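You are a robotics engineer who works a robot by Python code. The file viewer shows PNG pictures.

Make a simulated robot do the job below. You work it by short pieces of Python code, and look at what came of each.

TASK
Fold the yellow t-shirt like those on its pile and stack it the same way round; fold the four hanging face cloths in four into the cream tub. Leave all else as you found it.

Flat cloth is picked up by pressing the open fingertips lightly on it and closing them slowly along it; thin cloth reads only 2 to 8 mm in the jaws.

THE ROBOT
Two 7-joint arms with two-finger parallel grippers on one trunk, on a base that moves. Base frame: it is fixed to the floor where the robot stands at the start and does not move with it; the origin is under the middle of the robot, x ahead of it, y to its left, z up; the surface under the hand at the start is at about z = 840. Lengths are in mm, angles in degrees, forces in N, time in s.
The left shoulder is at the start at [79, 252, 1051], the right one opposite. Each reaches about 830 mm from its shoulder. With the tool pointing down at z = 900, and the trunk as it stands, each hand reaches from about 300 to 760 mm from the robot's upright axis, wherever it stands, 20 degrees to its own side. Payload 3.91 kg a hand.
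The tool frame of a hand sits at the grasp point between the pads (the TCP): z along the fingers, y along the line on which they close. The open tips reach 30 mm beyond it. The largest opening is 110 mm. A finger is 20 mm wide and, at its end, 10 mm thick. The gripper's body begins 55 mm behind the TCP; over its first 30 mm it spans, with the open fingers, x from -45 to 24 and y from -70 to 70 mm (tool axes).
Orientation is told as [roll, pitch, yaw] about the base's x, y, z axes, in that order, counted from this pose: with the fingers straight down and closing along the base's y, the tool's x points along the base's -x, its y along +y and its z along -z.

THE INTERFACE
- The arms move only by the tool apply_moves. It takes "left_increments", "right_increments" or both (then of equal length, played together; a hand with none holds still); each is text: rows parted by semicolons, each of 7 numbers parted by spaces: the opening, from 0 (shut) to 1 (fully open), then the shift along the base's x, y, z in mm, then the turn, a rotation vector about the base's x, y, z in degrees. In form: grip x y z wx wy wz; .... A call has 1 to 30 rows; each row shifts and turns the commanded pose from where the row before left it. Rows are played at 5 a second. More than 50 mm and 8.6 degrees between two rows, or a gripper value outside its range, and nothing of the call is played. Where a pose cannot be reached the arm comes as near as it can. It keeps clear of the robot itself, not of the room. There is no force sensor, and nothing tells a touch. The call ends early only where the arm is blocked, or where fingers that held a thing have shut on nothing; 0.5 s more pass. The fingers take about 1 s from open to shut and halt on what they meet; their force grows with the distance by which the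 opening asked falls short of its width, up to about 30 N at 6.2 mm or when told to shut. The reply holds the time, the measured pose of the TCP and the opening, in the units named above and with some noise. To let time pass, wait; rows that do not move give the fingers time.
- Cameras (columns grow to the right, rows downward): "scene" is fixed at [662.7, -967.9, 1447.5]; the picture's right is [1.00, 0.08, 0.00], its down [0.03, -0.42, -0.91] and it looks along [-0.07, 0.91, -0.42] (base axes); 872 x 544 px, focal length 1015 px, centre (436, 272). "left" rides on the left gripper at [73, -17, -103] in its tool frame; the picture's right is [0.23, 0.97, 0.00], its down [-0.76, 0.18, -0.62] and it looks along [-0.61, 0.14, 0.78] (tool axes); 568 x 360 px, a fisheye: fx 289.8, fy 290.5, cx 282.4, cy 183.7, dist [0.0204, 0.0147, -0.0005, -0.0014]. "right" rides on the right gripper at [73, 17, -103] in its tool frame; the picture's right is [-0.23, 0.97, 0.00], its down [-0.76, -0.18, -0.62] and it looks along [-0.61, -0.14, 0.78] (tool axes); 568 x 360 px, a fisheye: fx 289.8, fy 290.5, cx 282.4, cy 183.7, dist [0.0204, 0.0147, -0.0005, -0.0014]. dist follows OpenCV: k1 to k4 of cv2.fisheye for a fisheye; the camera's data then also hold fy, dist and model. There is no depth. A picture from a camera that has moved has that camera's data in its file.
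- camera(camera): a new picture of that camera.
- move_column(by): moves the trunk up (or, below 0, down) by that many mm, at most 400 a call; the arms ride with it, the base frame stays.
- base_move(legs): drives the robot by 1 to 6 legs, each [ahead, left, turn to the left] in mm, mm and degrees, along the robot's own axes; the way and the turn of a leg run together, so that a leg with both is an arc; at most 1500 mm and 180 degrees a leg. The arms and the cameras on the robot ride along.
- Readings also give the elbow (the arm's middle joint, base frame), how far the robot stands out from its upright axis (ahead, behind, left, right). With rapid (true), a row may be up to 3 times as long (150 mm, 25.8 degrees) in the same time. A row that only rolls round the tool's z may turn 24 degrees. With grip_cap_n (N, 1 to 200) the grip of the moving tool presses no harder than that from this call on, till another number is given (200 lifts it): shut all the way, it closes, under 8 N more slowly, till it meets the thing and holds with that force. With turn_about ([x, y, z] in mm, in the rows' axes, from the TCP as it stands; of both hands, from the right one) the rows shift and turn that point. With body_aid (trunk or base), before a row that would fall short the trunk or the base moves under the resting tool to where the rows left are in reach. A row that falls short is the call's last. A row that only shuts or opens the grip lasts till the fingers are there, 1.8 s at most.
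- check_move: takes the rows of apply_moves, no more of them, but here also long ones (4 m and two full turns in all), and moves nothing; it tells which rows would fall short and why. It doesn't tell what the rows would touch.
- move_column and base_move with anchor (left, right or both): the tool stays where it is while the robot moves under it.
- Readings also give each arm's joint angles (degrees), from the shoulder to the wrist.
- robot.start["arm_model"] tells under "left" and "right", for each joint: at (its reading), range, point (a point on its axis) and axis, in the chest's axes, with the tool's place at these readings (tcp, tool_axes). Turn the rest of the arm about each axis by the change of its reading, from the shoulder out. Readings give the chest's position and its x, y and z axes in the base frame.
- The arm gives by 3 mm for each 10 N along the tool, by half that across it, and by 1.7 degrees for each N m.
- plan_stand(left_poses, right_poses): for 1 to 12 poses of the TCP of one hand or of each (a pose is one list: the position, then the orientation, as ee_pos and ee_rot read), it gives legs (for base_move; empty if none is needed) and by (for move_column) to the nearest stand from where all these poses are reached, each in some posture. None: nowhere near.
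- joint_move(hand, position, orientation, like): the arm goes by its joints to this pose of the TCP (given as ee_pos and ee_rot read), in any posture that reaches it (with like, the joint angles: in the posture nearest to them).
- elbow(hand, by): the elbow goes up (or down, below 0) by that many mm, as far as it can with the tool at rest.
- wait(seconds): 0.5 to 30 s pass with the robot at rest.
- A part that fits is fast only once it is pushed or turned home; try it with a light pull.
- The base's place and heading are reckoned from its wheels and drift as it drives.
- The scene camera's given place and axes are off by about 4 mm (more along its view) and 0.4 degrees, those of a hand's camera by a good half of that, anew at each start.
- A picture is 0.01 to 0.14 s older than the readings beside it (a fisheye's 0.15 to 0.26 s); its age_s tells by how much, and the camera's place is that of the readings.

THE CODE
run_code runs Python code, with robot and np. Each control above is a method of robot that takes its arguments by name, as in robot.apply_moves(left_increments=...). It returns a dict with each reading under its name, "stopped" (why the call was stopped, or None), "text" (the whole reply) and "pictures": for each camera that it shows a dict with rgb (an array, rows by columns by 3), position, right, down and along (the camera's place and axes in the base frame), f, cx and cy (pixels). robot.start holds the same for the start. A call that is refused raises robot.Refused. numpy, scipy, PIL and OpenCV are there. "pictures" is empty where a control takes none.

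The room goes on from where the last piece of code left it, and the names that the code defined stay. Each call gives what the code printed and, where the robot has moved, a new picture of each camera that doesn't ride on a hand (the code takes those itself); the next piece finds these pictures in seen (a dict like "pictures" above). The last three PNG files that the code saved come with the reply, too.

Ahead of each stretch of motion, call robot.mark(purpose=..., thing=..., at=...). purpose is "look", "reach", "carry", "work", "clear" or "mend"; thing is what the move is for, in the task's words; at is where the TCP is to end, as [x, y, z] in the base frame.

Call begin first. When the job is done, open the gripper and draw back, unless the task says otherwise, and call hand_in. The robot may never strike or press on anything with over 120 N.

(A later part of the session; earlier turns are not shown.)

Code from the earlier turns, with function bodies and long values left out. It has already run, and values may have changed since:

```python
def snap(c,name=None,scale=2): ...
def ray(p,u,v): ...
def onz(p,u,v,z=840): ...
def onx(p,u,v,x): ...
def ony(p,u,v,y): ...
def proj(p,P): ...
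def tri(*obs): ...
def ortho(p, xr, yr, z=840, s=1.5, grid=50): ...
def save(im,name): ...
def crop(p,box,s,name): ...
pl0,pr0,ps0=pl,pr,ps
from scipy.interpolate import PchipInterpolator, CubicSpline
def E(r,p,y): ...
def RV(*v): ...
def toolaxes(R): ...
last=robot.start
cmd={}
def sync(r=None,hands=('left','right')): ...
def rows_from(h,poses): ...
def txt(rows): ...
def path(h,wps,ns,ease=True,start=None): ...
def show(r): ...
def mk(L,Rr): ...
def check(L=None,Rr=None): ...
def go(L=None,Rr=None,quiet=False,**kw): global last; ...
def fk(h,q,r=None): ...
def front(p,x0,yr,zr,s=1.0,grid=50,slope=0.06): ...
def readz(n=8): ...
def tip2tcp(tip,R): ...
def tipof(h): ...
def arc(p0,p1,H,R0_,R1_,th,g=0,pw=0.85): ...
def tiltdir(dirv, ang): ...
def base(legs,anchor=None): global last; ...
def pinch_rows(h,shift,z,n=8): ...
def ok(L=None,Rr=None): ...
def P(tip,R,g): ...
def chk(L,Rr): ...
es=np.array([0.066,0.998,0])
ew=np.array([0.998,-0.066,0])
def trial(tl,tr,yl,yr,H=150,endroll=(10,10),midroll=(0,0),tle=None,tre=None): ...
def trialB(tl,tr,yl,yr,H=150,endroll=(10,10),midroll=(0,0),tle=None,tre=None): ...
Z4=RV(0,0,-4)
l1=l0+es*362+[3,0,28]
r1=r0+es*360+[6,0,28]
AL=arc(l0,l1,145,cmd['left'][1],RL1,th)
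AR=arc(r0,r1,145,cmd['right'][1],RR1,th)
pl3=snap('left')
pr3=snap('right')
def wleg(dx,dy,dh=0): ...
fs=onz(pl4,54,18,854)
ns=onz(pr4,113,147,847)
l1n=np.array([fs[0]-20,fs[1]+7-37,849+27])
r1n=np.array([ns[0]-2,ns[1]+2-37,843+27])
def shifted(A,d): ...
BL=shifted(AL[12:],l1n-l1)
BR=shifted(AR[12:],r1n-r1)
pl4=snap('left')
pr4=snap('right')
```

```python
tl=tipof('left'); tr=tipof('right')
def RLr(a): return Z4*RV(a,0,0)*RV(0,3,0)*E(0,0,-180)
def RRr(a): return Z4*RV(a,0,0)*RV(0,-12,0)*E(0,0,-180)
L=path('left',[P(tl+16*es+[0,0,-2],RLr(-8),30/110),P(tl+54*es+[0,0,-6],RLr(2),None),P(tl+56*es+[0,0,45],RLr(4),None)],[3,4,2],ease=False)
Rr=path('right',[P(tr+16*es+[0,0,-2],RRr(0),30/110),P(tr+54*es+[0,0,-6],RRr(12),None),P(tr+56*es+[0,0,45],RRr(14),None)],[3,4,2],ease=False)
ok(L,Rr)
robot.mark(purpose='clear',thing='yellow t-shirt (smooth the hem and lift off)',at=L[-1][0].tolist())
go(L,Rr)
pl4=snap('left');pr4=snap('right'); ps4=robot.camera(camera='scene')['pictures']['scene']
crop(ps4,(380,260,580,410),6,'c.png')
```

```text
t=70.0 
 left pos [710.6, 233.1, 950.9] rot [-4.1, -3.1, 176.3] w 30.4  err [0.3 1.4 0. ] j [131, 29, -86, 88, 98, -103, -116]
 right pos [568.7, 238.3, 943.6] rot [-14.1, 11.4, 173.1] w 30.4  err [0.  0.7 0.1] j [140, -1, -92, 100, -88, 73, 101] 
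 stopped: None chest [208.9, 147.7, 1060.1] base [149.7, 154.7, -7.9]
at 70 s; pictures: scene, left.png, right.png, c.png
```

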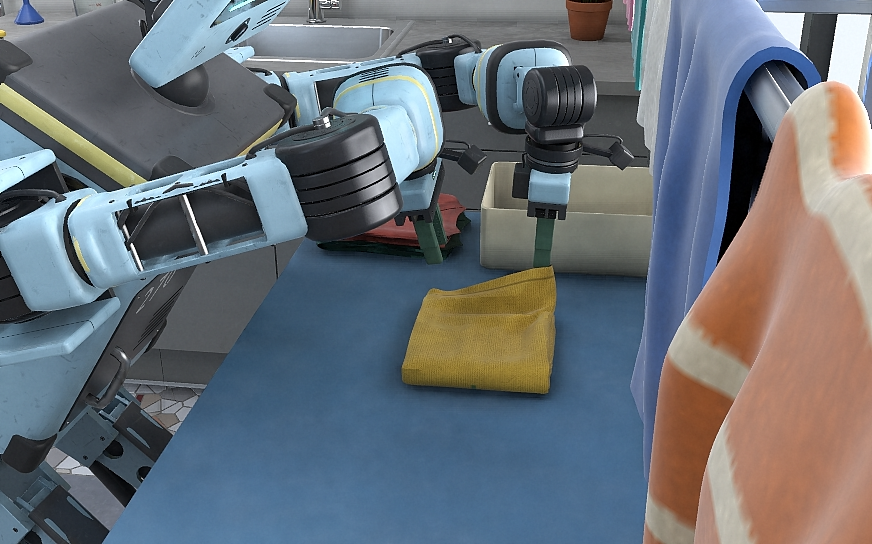

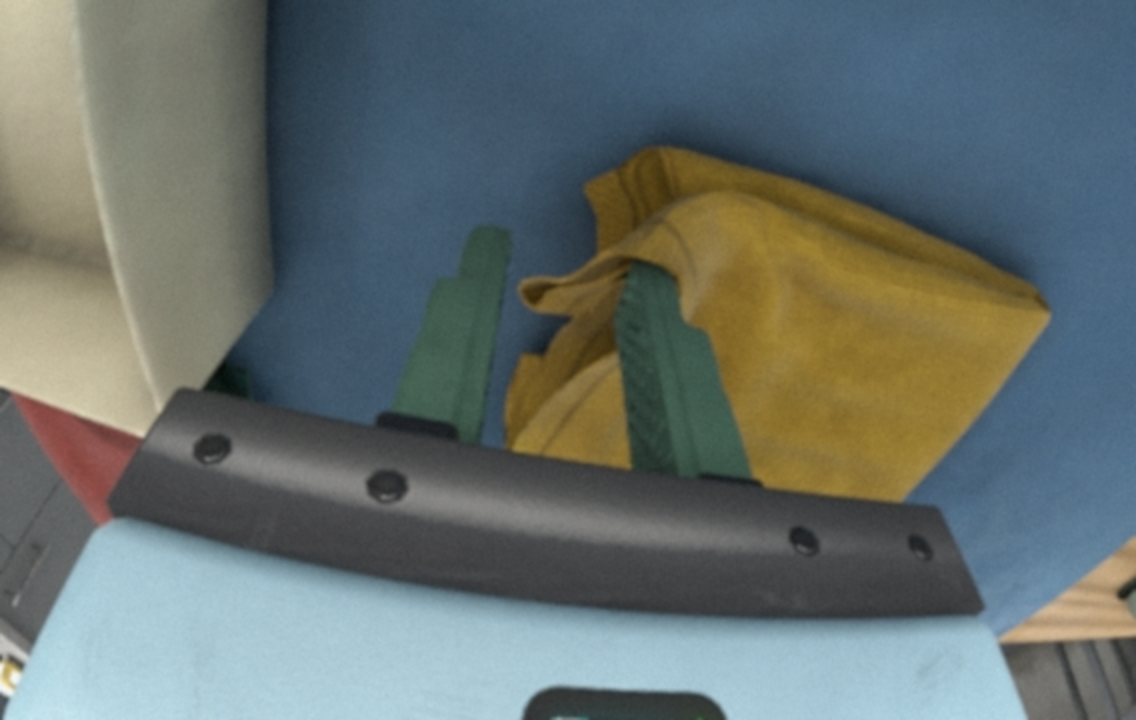

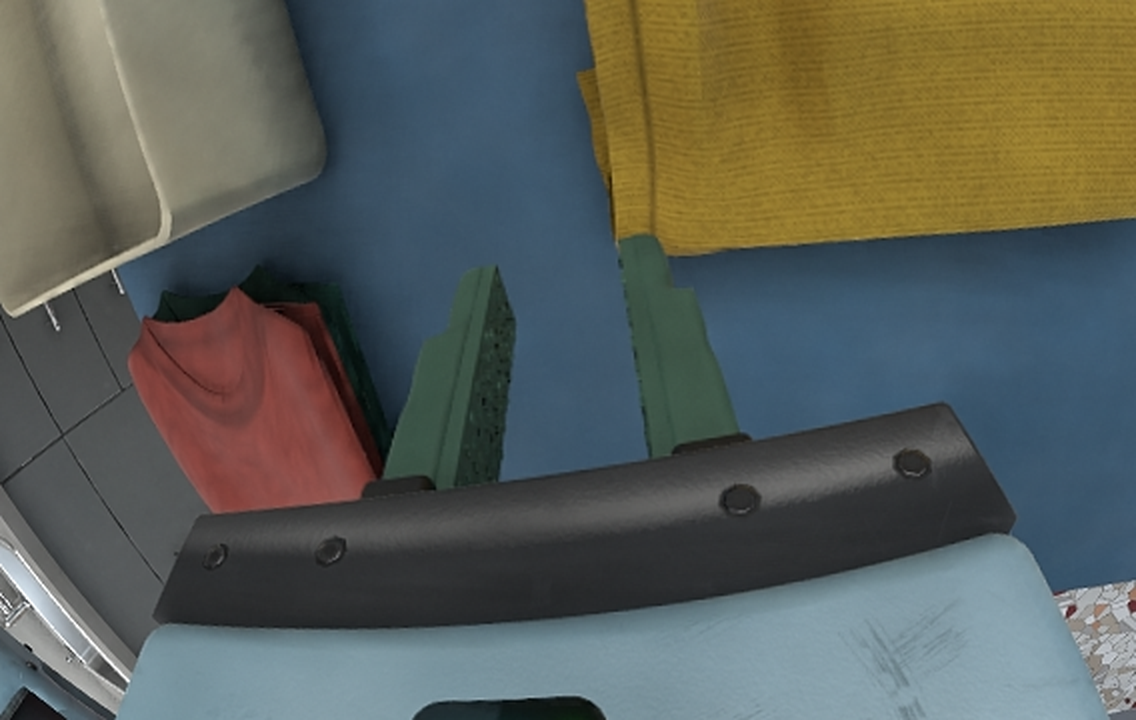

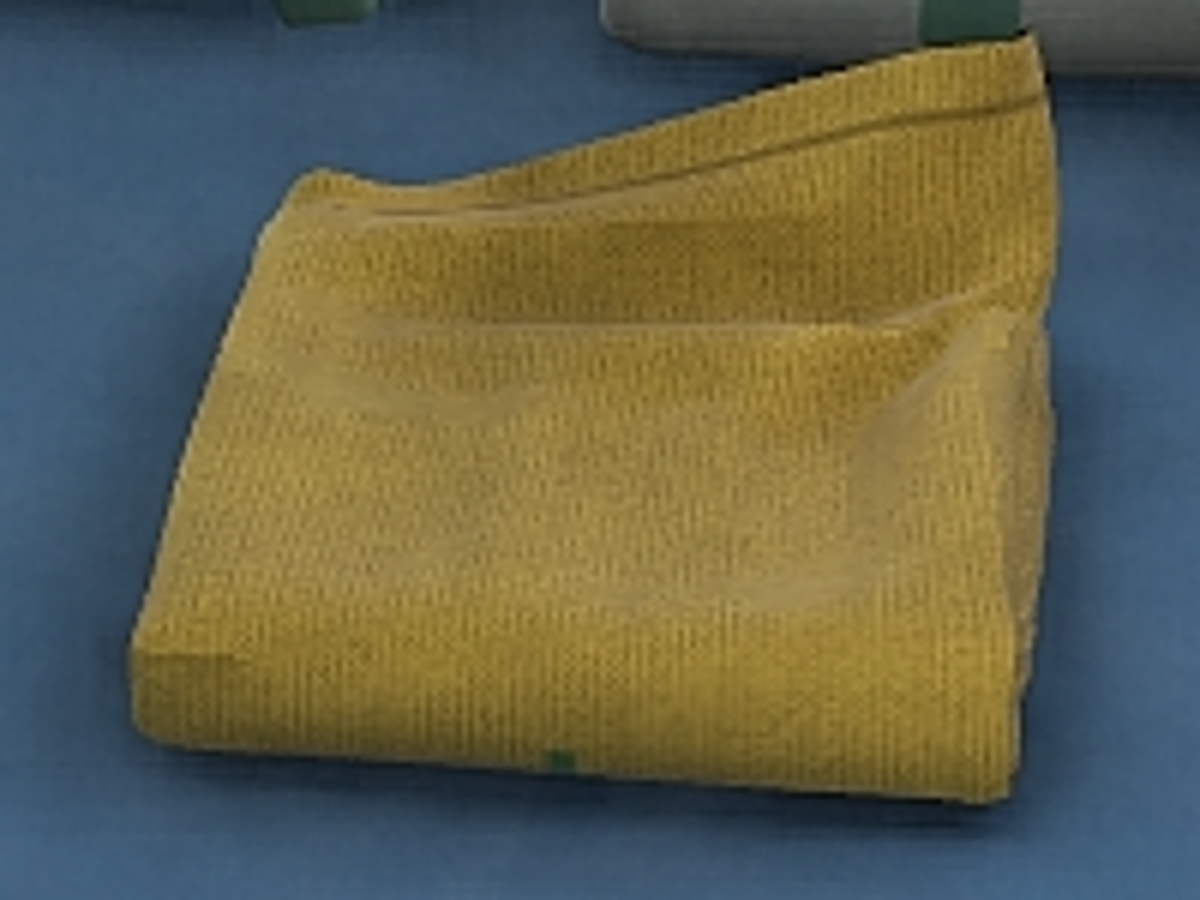

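```python
tl=tipof('left')
L=path('left',[P(tl+18*es+[0,0,-18],RLr(-8),None),P(tl+48*es+[0,0,-10],RLr(-18),None)],[3,3],ease=False)
ok(L)
robot.mark(purpose='mend',thing='yellow t-shirt (free the finger from the hem)',at=L[-1][0].tolist())
go(L,None)
pl4=snap('left');pr4=snap('right'); ps4=robot.camera(camera='scene')['pictures']['scene']
crop(ps4,(380,260,580,410),6,'c.png')
```

```text
t=71.9 
 left pos [714.2, 291.8, 939.4] rot [18.1, -2.9, 174.9] w 30.4  err [-0.1  0.9 -0.1] j [122, 47, -77, 95, 104, -90, -127]
 right pos [569.0, 237.9, 943.3] rot [-14.1, 11.5, 173.1] w 30.4  err [ 0.3  0.3 -0.2] j [140, -1, -92, 100, -88, 73, 101] 
 stopped: None chest [208.9, 147.8, 1060.1] base [149.8, 154.8, -7.9]
at 72 s; pictures: scene, left.png, right.png, c.png
```

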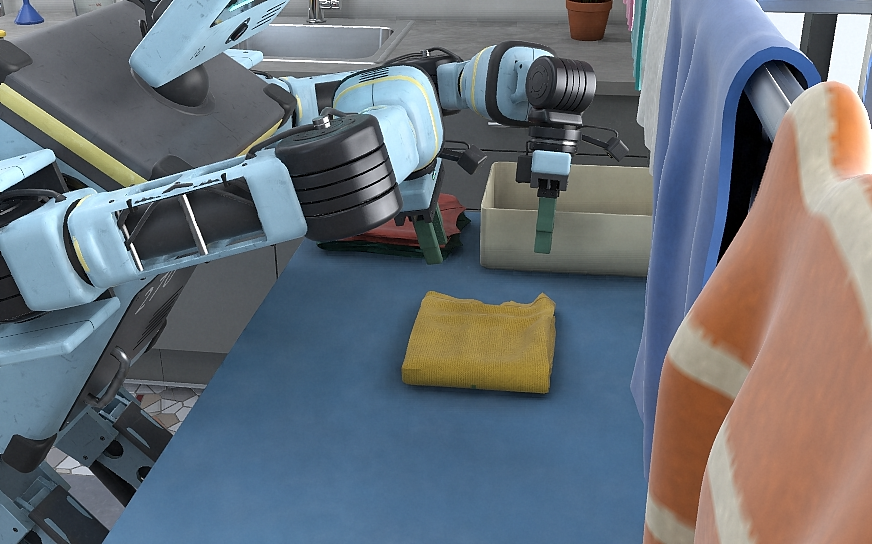

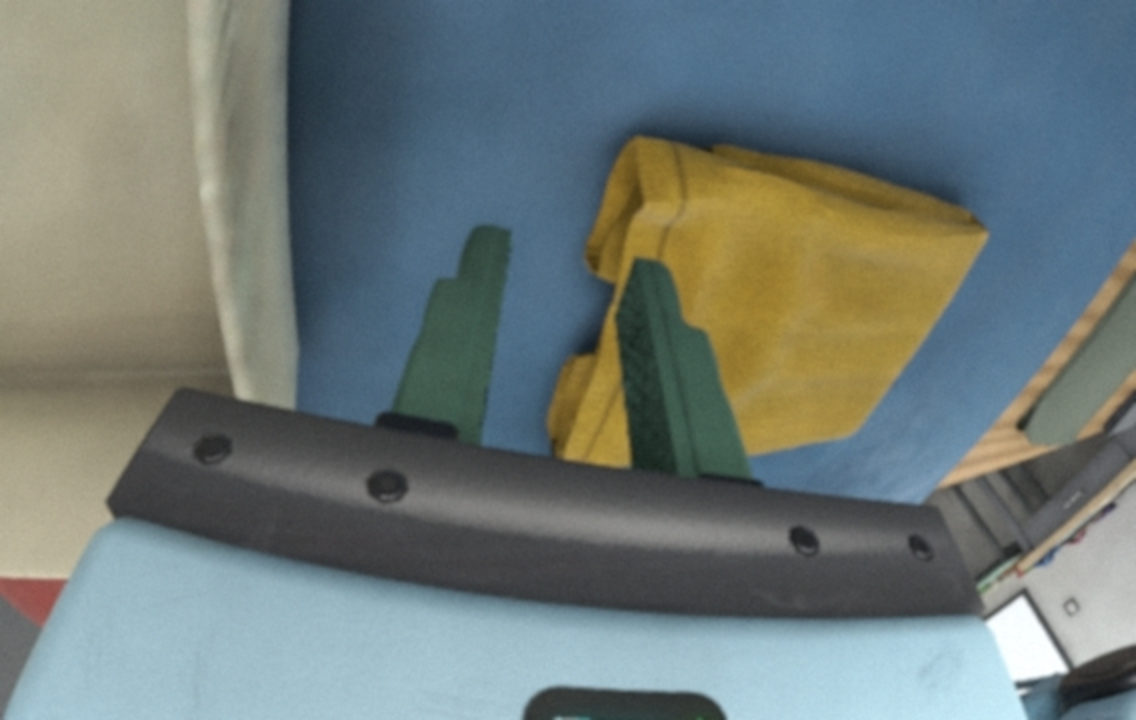

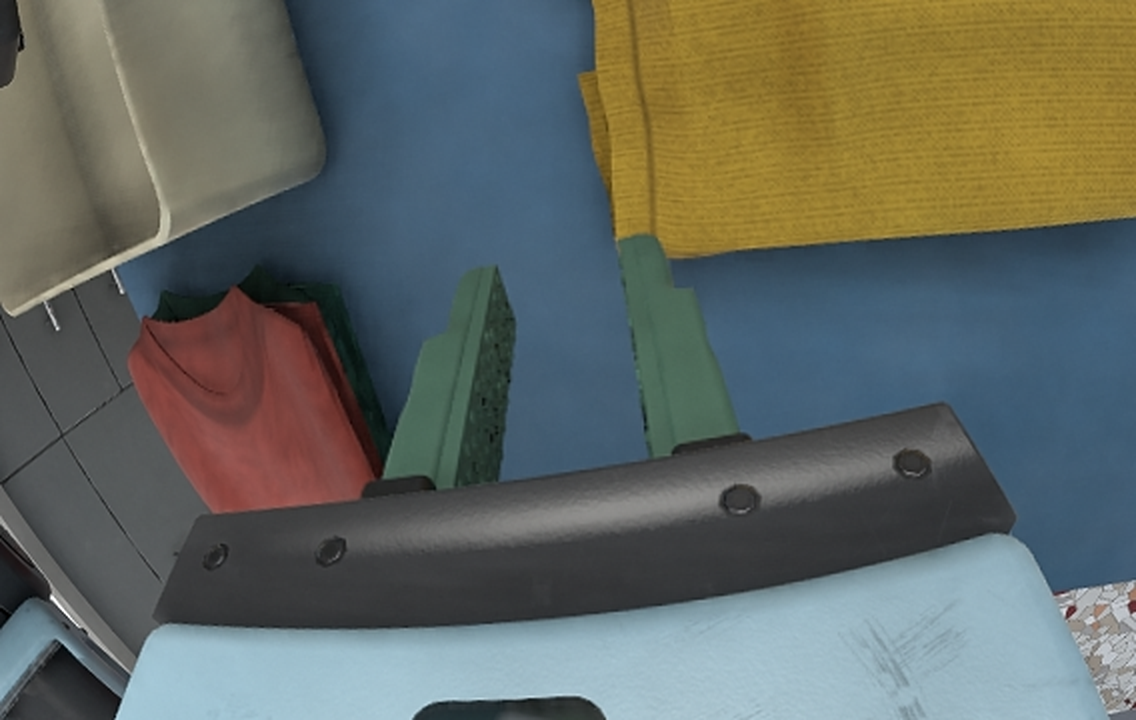

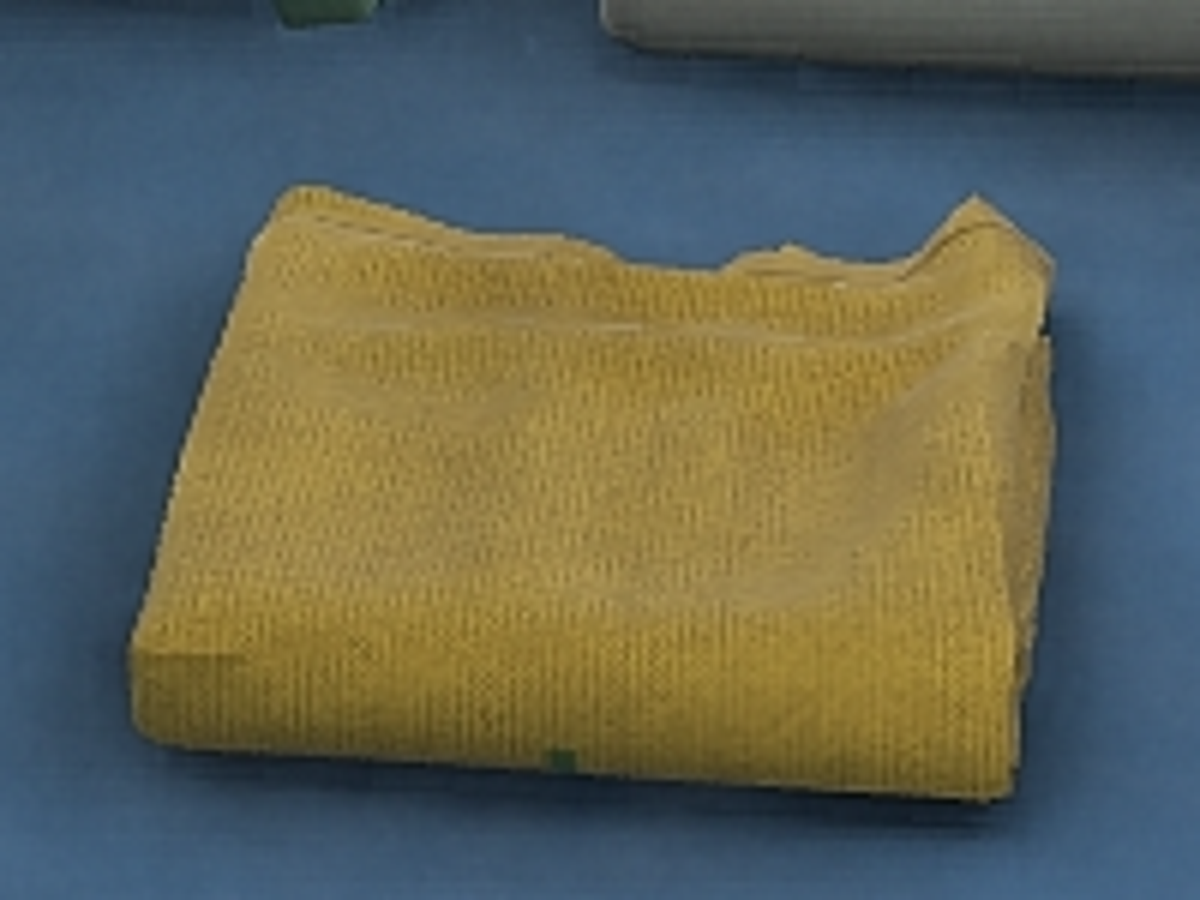

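```python
print('fold far corner',onz(pl4,494,116,862),'fold near',onz(pl4,427,218,858),'hem far',onz(pl4,320,68,862),'neck',onz(pl4,293,128,850),onz(pl4,274,207,848))
print('scene fold',onz(ps4,402,379,848),onz(ps4,549,390,848))
print('pile neck near',tri((pr4,118,143.5),(ps0,460.5,232.5)),'far',tri((pr4,73,158.5),(ps0,466,208)))
print('green neck near',tri((pr4,130,132),(ps0,463,245)),'far',tri((pr4,81,146),(ps0,471,221)))
print('tub rim near corner',tri((pr4,83,117),(ps0,482,208)),'far',tri((pr4,4,156),(ps0,493,162)))
print('pile corners',tri((pl0,450,146),(ps0,312,232)),tri((pl0,518,176),(ps0,339,191)))
save(np.hstack([ortho(pr4,(330,680),(330,640),z=880,s=2),ortho(pl0,(330,680),(330,640),z=880,s=2),ortho(ps0,(330,680),(330,640),z=880,s=2)]),'o.png')
```

```text
fold far corner [706.5   5.7 862. ] fold near [521.7   2.2 858. ] hem far [732.9 244.9 862. ] neck [676.9 249.3 850. ] [582.3 250.6 848. ]
scene fold [546.9  35.1 848. ] [714.8  23.7 848. ]
pile neck near (array([593.7, 421.2, 872.3]), [0.7, 0.7]) far (array([598.1, 495. , 882.9]), [0.7, 0.7])
green neck near (array([597.8, 421.1, 852.4]), [0.8, 0.8]) far (array([605.2, 517.3, 852.7]), [0.6, 0.6])
tub rim near corner (array([626.5, 363.6, 934.6]), [0.9, 0.9]) far (array([637.1, 522.5, 946.5]), [2.6, 2.6])
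pile corners (array([377.2, 398.8, 877.9]), [3.0, 3.0]) (array([388.8, 565.5, 880.5]), [1.5, 1.5])
at 72 s; pictures: o.png
```

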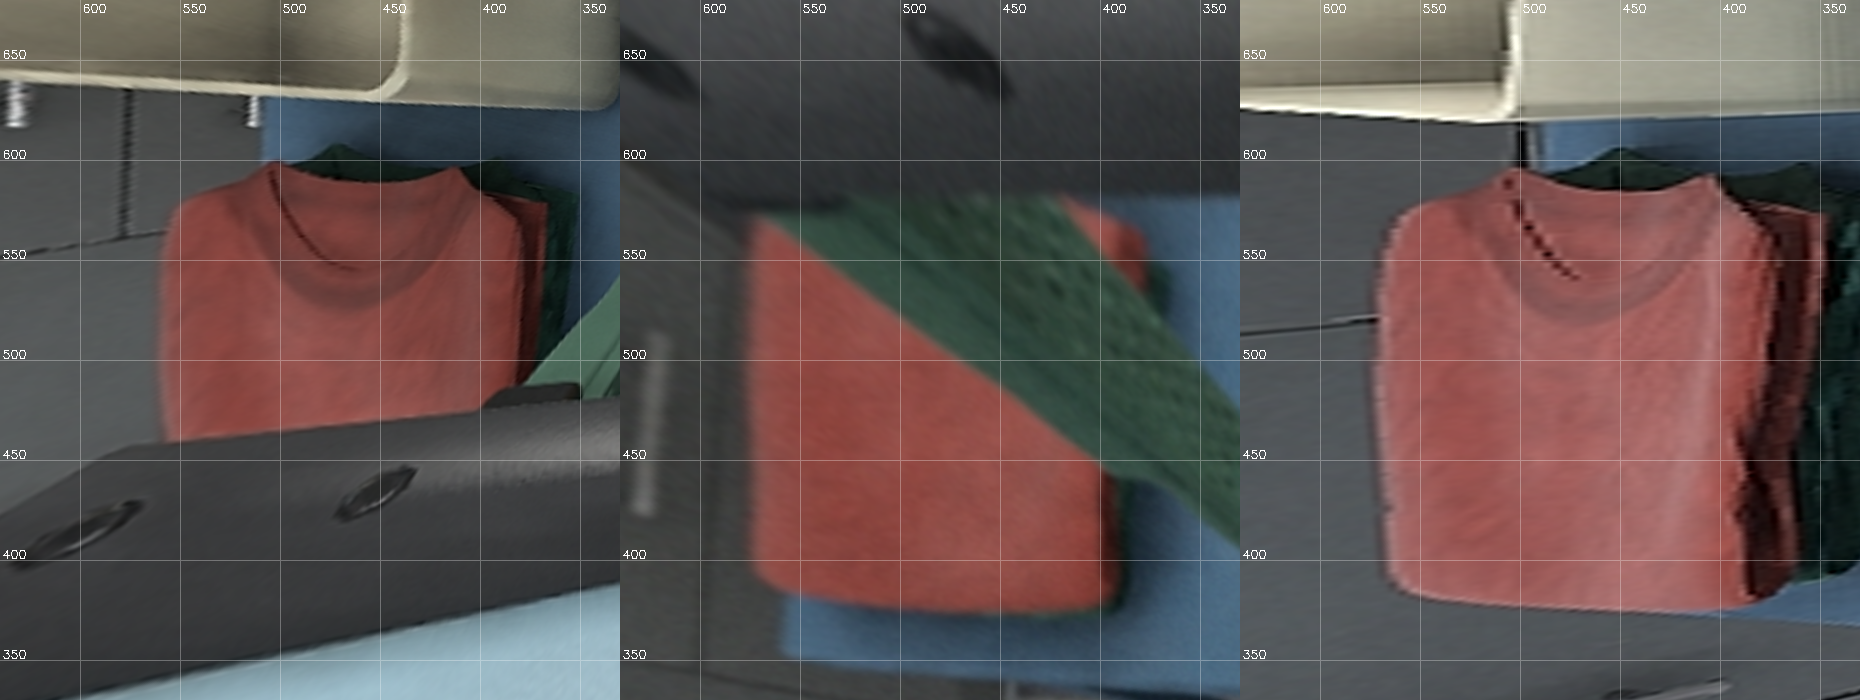

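```python
g=46/110
RL=Z4*RV(0,5,0)*E(0,0,-180); RR=Z4*RV(0,-12,0)*E(0,0,-180)
a=np.array([694,40,895.]); b=np.array([567,49,890.])
L=path('left',[P((704,170,925),RLr(-8),0.35),P(a,RL,g)],[4,5])
Rr=path('right',[P((572,150,915),RRr(6),0.35),P(b,RR,g)],[4,5])
ok(L,Rr)
robot.mark(purpose='reach',thing='yellow t-shirt (folded end)',at=L[-1][0].tolist())
go(L,Rr)
pl4=snap('left');pr4=snap('right')
```

```text
t=74.2 
 left pos [696.6, 39.9, 924.7] rot [0.1, -5.0, 176.0] w 47.1  err [-0.   0.1 -0.2] j [129, -1, -87, 62, 99, -97, -113]
 right pos [560.7, 50.2, 919.1] rot [-0.2, 12.0, 176.1] w 44.2  err [-0.1  0.8 -0.2] j [142, 24, -98, 121, -88, 81, 93] 
 stopped: None chest [208.9, 147.8, 1060.2] base [149.8, 154.8, -7.9]
at 74 s; pictures: scene, left.png, right.png
```

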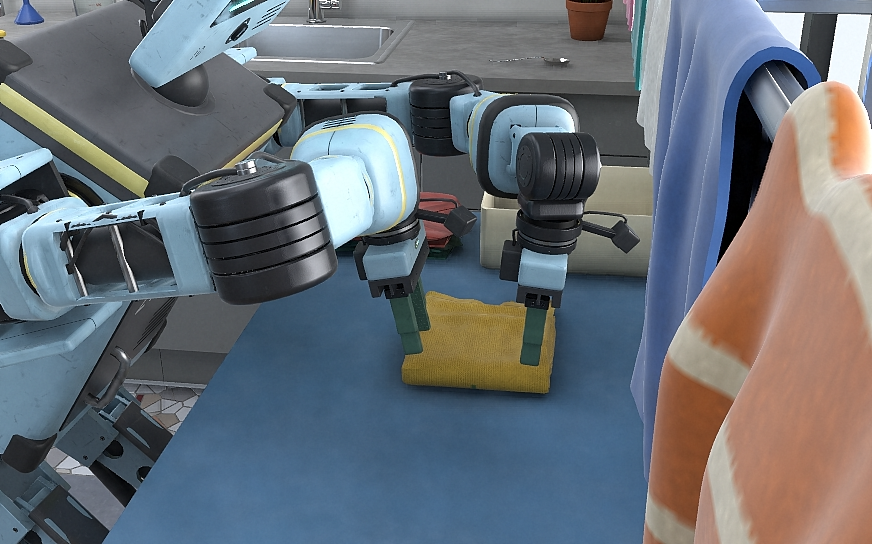

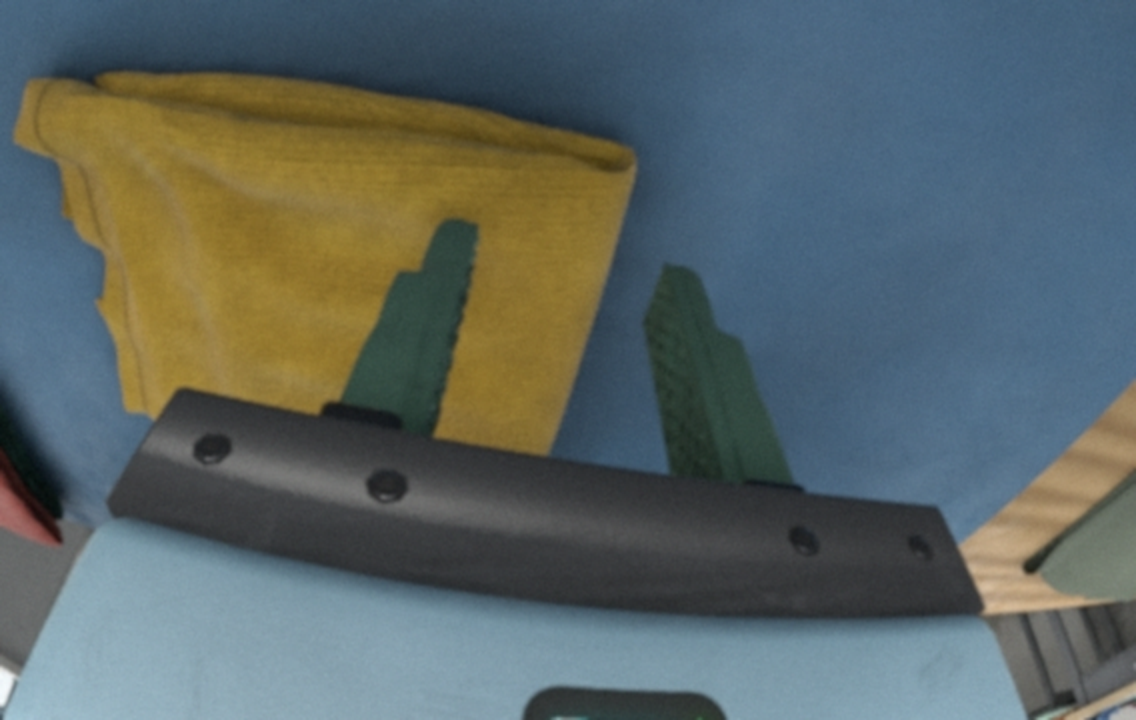

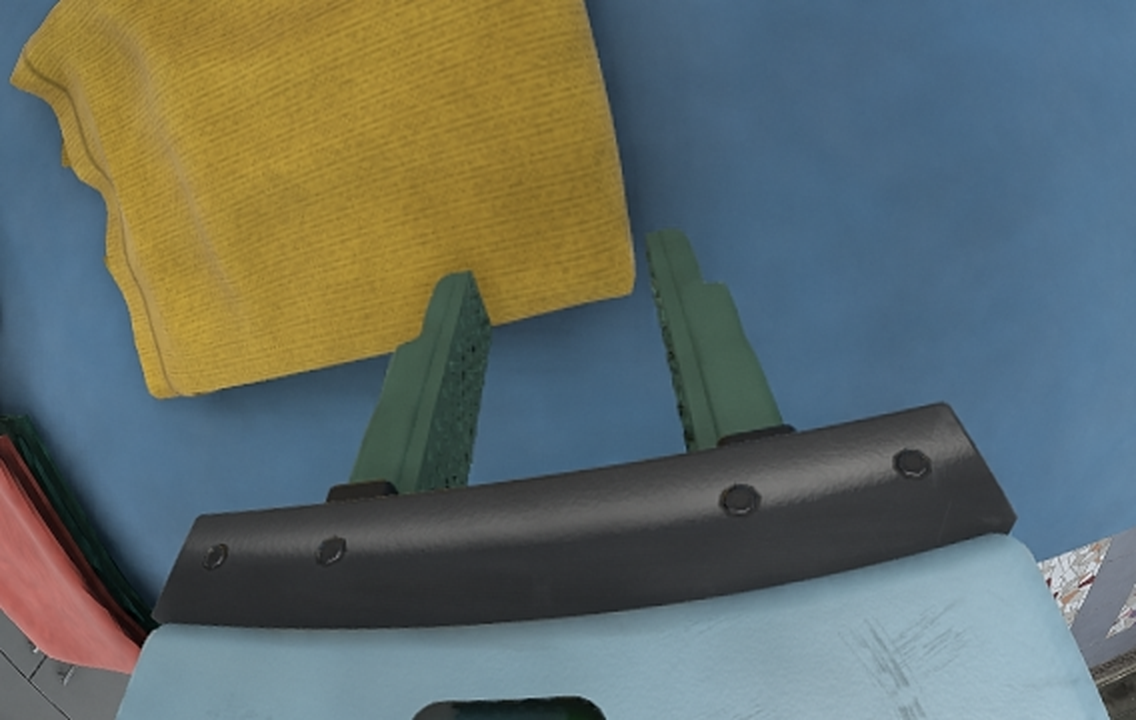

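```python
F=onz(pl4,318,81,858); N=onz(pr4,317,146,851); print(F,N)
a=F-ew*19+es*21; a[2]=846.5; b=N+ew*19+es*20; b[2]=840.5; print(a,b)
L=path('left',[P(a,RL,g)],[4]); Rr=path('right',[P(b,RR,g)],[4])
ok(L,Rr); go(L,Rr)
pl4=snap('left');pr4=snap('right')
```

```text
[713.2  22.7 858. ] [544.3  34.3 851. ]
[695.6  44.9 846.5] [564.6  53.  840.5]
t=75.7 
 left pos [697.5, 44.5, 882.9] rot [-0.3, -4.7, 176.0] w 46.9  err [-0.7 -0.2  6.5] j [125, 0, -89, 63, 95, -94, -113]
 right pos [558.2, 53.7, 874.2] rot [-0.4, 12.4, 176.0] w 46.4  err [-0.2  0.3  4.4] j [138, 22, -103, 122, -95, 78, 96] 
 stopped: None chest [207.4, 147.6, 1061.1] base [149.8, 154.7, -7.9]
at 76 s; pictures: scene, left.png, right.png
```

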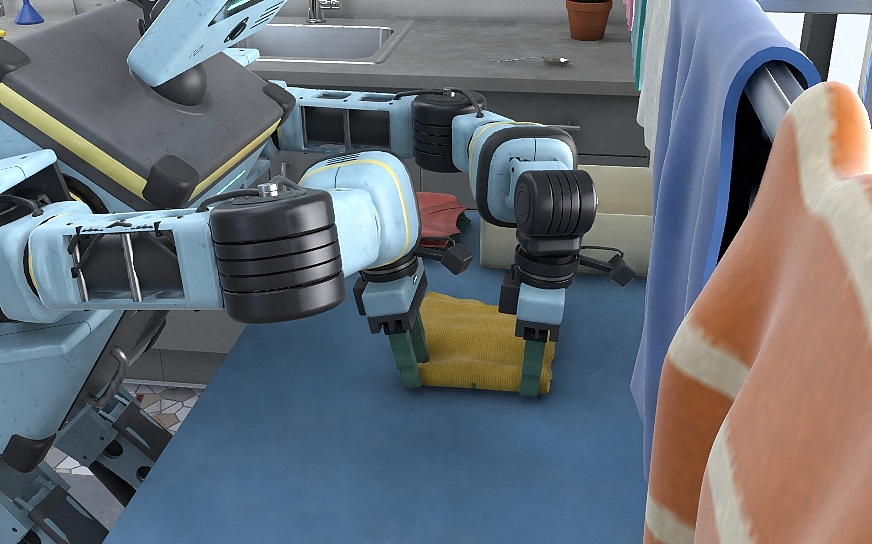

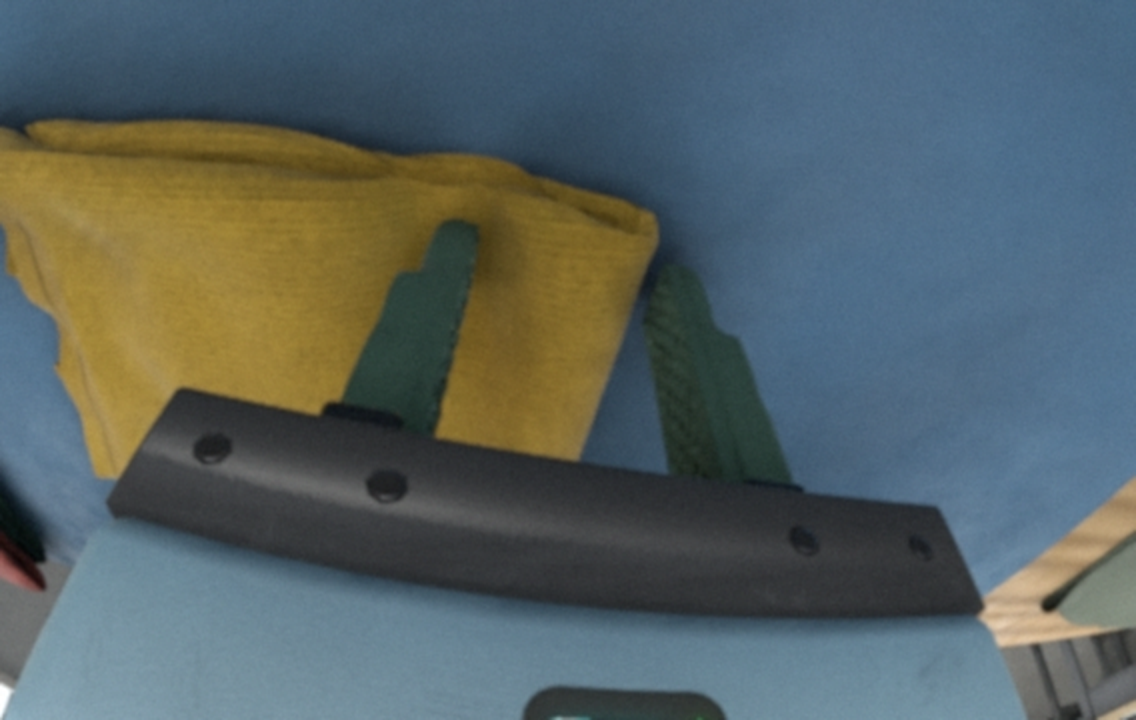

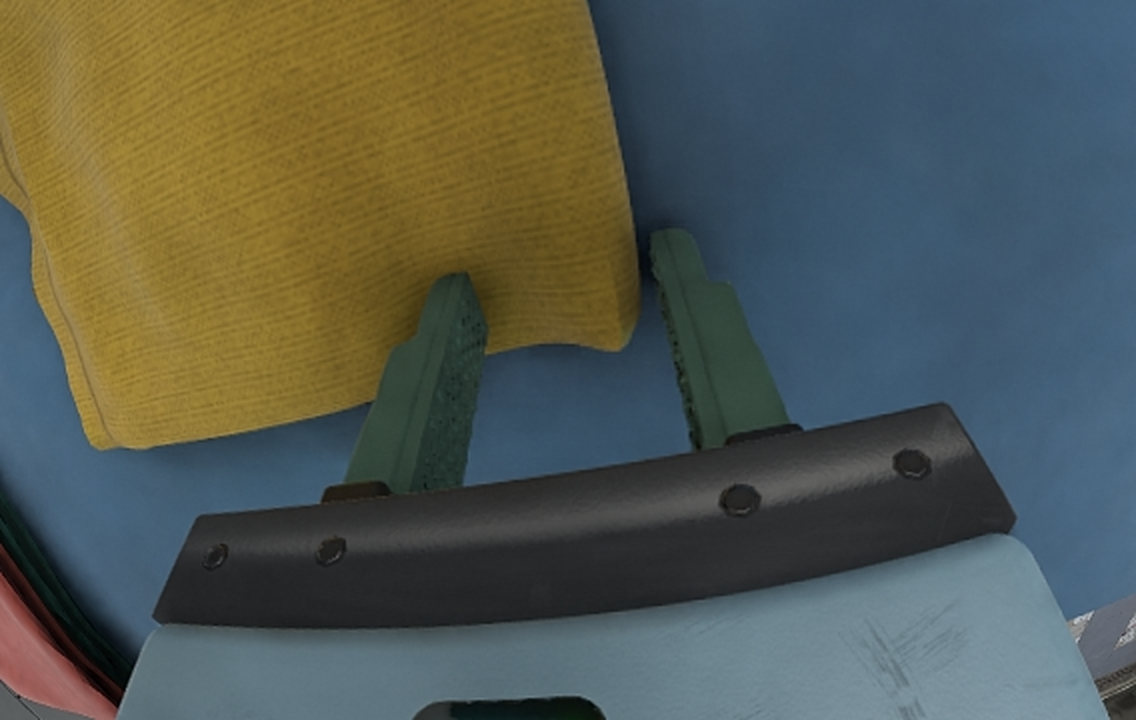

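```python
robot.mark(purpose='work',thing='yellow t-shirt (pinch the folded end)',at=(cmd['left'][0]+es*17).tolist())
go(pinch_rows('left',es*17,879.5,n=10),pinch_rows('right',es*17,871,n=10))
pl4=snap('left');pr4=snap('right'); ps4=robot.camera(camera='scene')['pictures']['scene']
crop(ps4,(380,280,580,410),6,'c.png')
```

```text
t=78.5 
 left pos [698.3, 60.7, 884.3] rot [0.3, -5.1, 175.7] w 9.0  err [-1.  -0.9  4.8] j [124, 4, -88, 67, 96, -94, -113]
 right pos [559.3, 70.1, 874.8] rot [0.1, 12.3, 175.9] w 8.6  err [-0.2 -0.3  3.8] j [137, 19, -102, 120, -94, 78, 97] 
 stopped: None chest [207.6, 147.6, 1061.0] base [149.8, 154.8, -7.9]
at 79 s; pictures: scene, left.png, right.png, c.png
```

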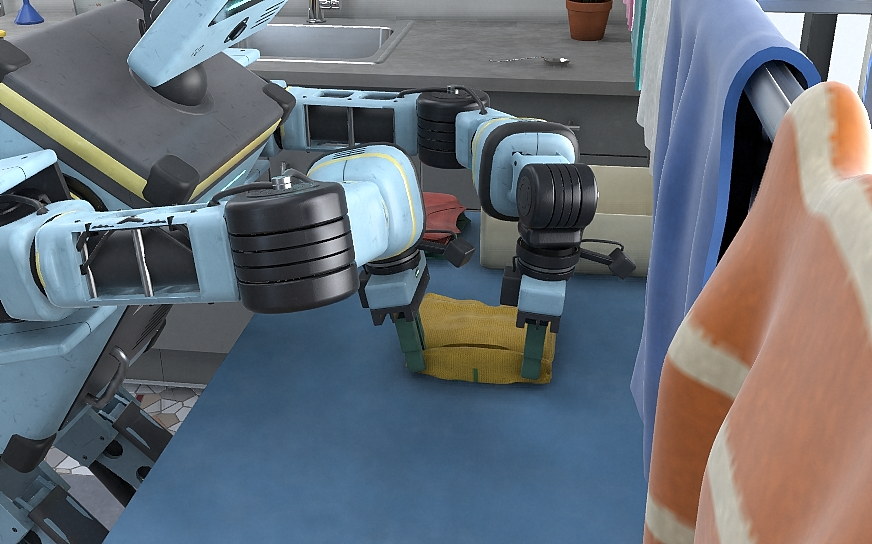

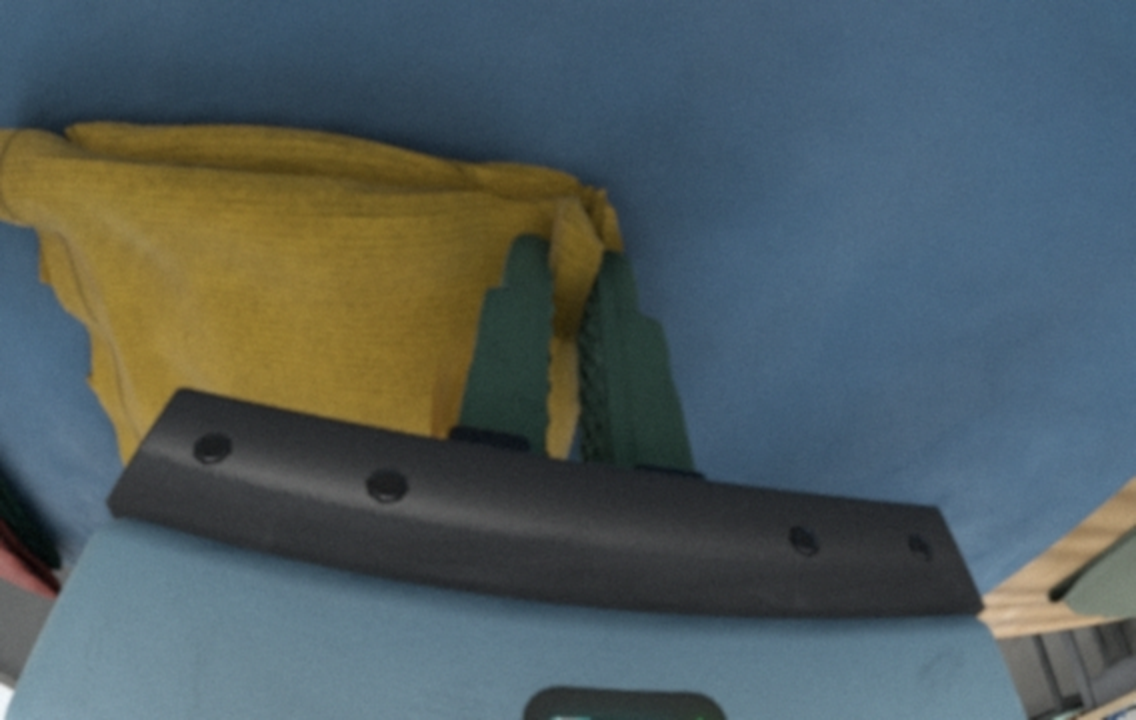

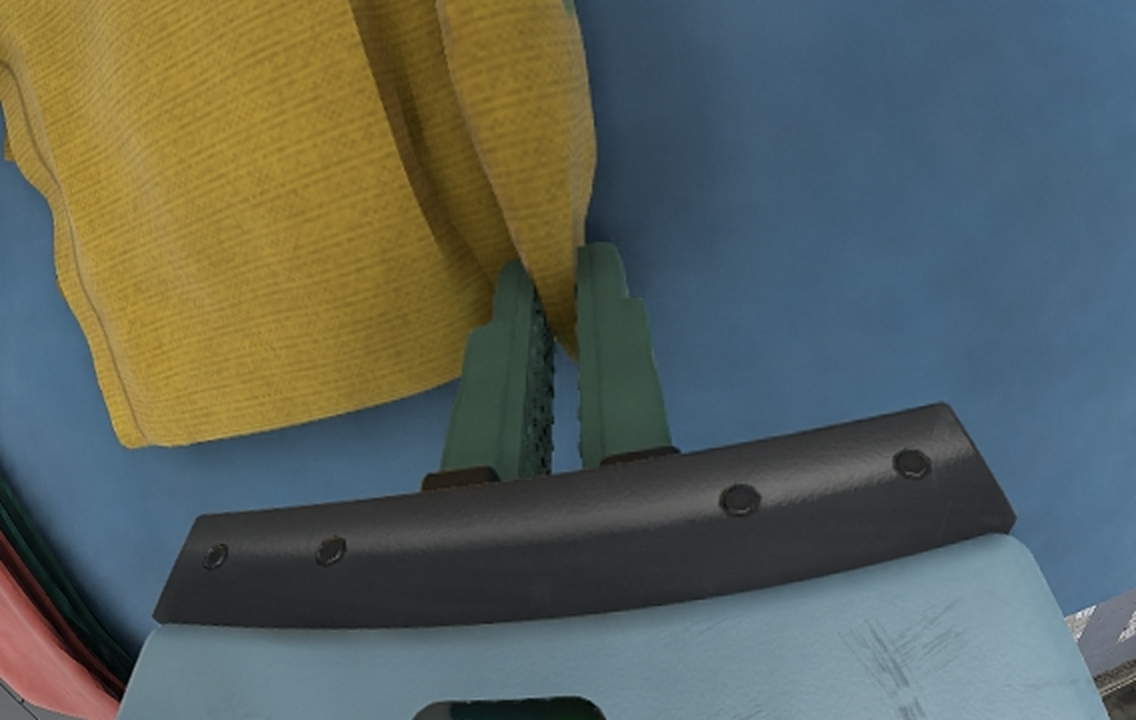

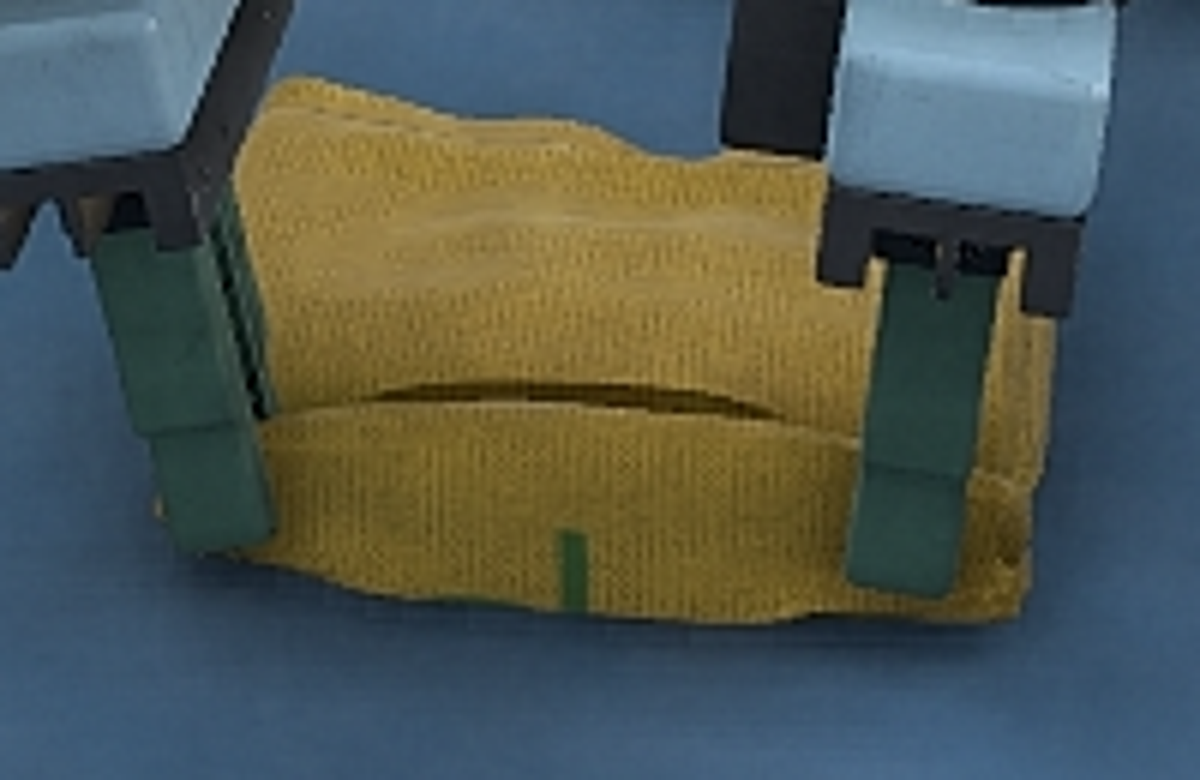

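```python
tl=tipof('left'); tr=tipof('right'); tl[2]=854; tr[2]=845.5
C0=(tl+tr)/2; half=(tl-tr)/2; print(C0,half)
def pair(C,psi,phi=0,sl=5,sr=-12,g=0,spread=1.0):
    Rz=RV(0,0,psi)
    hv=Rz.apply(half*[spread,spread,1])
    RLx=Rz*Z4*RV(phi,0,0)*RV(0,sl,0)*E(0,0,-180); RRx=Rz*Z4*RV(phi,0,0)*RV(0,sr,0)*E(0,0,-180)
    return P(np.array(C)+hv,RLx,g),P(np.array(C)-hv,RRx,g)
def pairpath(keys,ns,ease=True):
    K=np.array(keys,float); t=np.r_[0,np.cumsum(ns)].astype(float); N=int(t[-1]); v=np.ones(N)
    if ease: v[0]=.5;v[1]=.85;v[-1]=.4;v[-2]=.75
    ts=np.clip(np.cumsum(v)/v.sum()*N,0,N); Q=PchipInterpolator(t,K)(ts)
    out=[pair(q[:3],*q[3:8]) for q in Q]
    return [o[0] for o in out],[o[1] for o in out]
k0=[*C0,0,0,5,-12,0]
keys=[k0,[632,105,950,8,0,4,-10,0],[630,150,1045,45,0,6,-10,0],[625,190,1100,91.5,-6,10,-10,0]]
L,Rr=pairpath(keys,[6,7,8])
print(chk(L,Rr))
for i in range(2,21,3):
    p,R,_=L[i]; A=toolaxes(R); print(i,'cam',(p+A@[88,-17,-103]).round(),'wrist',(p-190*A[:,2]).round(),(Rr[i][0]-190*toolaxes(Rr[i][1])[:,2]).round())
```

```text
[631.2  65.9 849.8] [65.5 -4.1  4.2]
every row is in reach
2 cam [ 796.   94. 1025.] wrist [ 714.   80. 1118.] [ 525.   86. 1106.]
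5 cam [ 793.  131. 1077.] wrist [ 713.  109. 1170.] [ 528.   97. 1159.]
8 cam [ 784.  188. 1125.] wrist [ 711.  149. 1219.] [ 532.   95. 1208.]
11 cam [ 754.  259. 1165.] wrist [ 700.  198. 1260.] [ 547.   83. 1250.]
14 cam [ 711.  313. 1192.] wrist [ 679.  241. 1289.] [ 567.   80. 1279.]
17 cam [ 652.  352. 1211.] wrist [ 642.  278. 1311.] [ 585.   84. 1301.]
20 cam [ 603.  367. 1218.] wrist [ 606.  295. 1320.] [ 598.   87. 1311.]
at 79 s; pictures: scene
```

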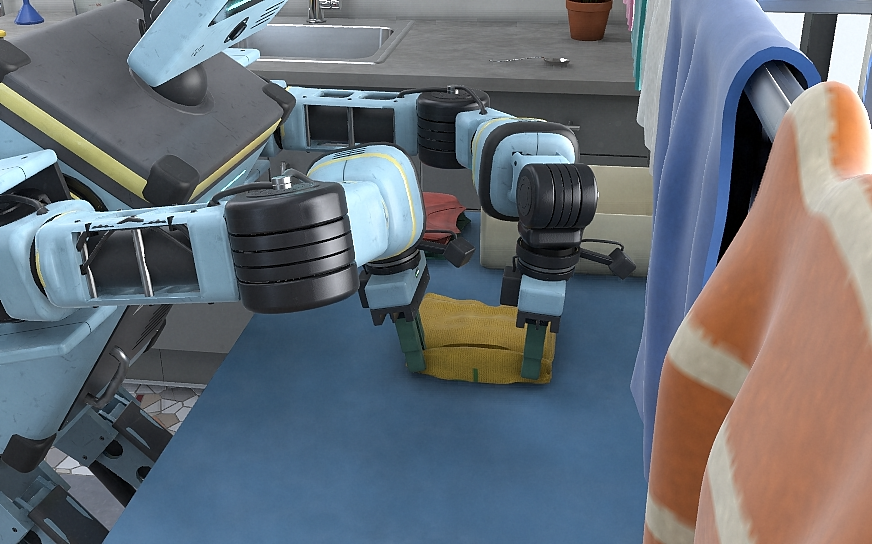

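```python
robot.mark(purpose='carry',thing='yellow t-shirt to its pile',at=[410,545,930])
go(L,Rr)
pl4=snap('left');pr4=snap('right'); ps4=robot.camera(camera='scene')['pictures']['scene']
crop(ps4,(380,40,600,340),4,'c.png')
```

```text
t=83.2 
 left pos [624.6, 260.8, 1133.4] rot [6.1, -10.0, -93.3] w 8.4  err [ 0.1 -0.1 -0.2] j [156, 42, -84, 102, 119, -99, -18]
 right pos [619.1, 119.4, 1125.1] rot [6.3, 10.0, -91.5] w 7.7  err [-0.2  0.1 -0. ] j [146, 10, -73, 83, -72, 100, -16] 
 stopped: None chest [208.8, 147.6, 1060.9] base [149.8, 154.8, -7.9]
at 84 s; pictures: scene, left.png, right.png, c.png
```

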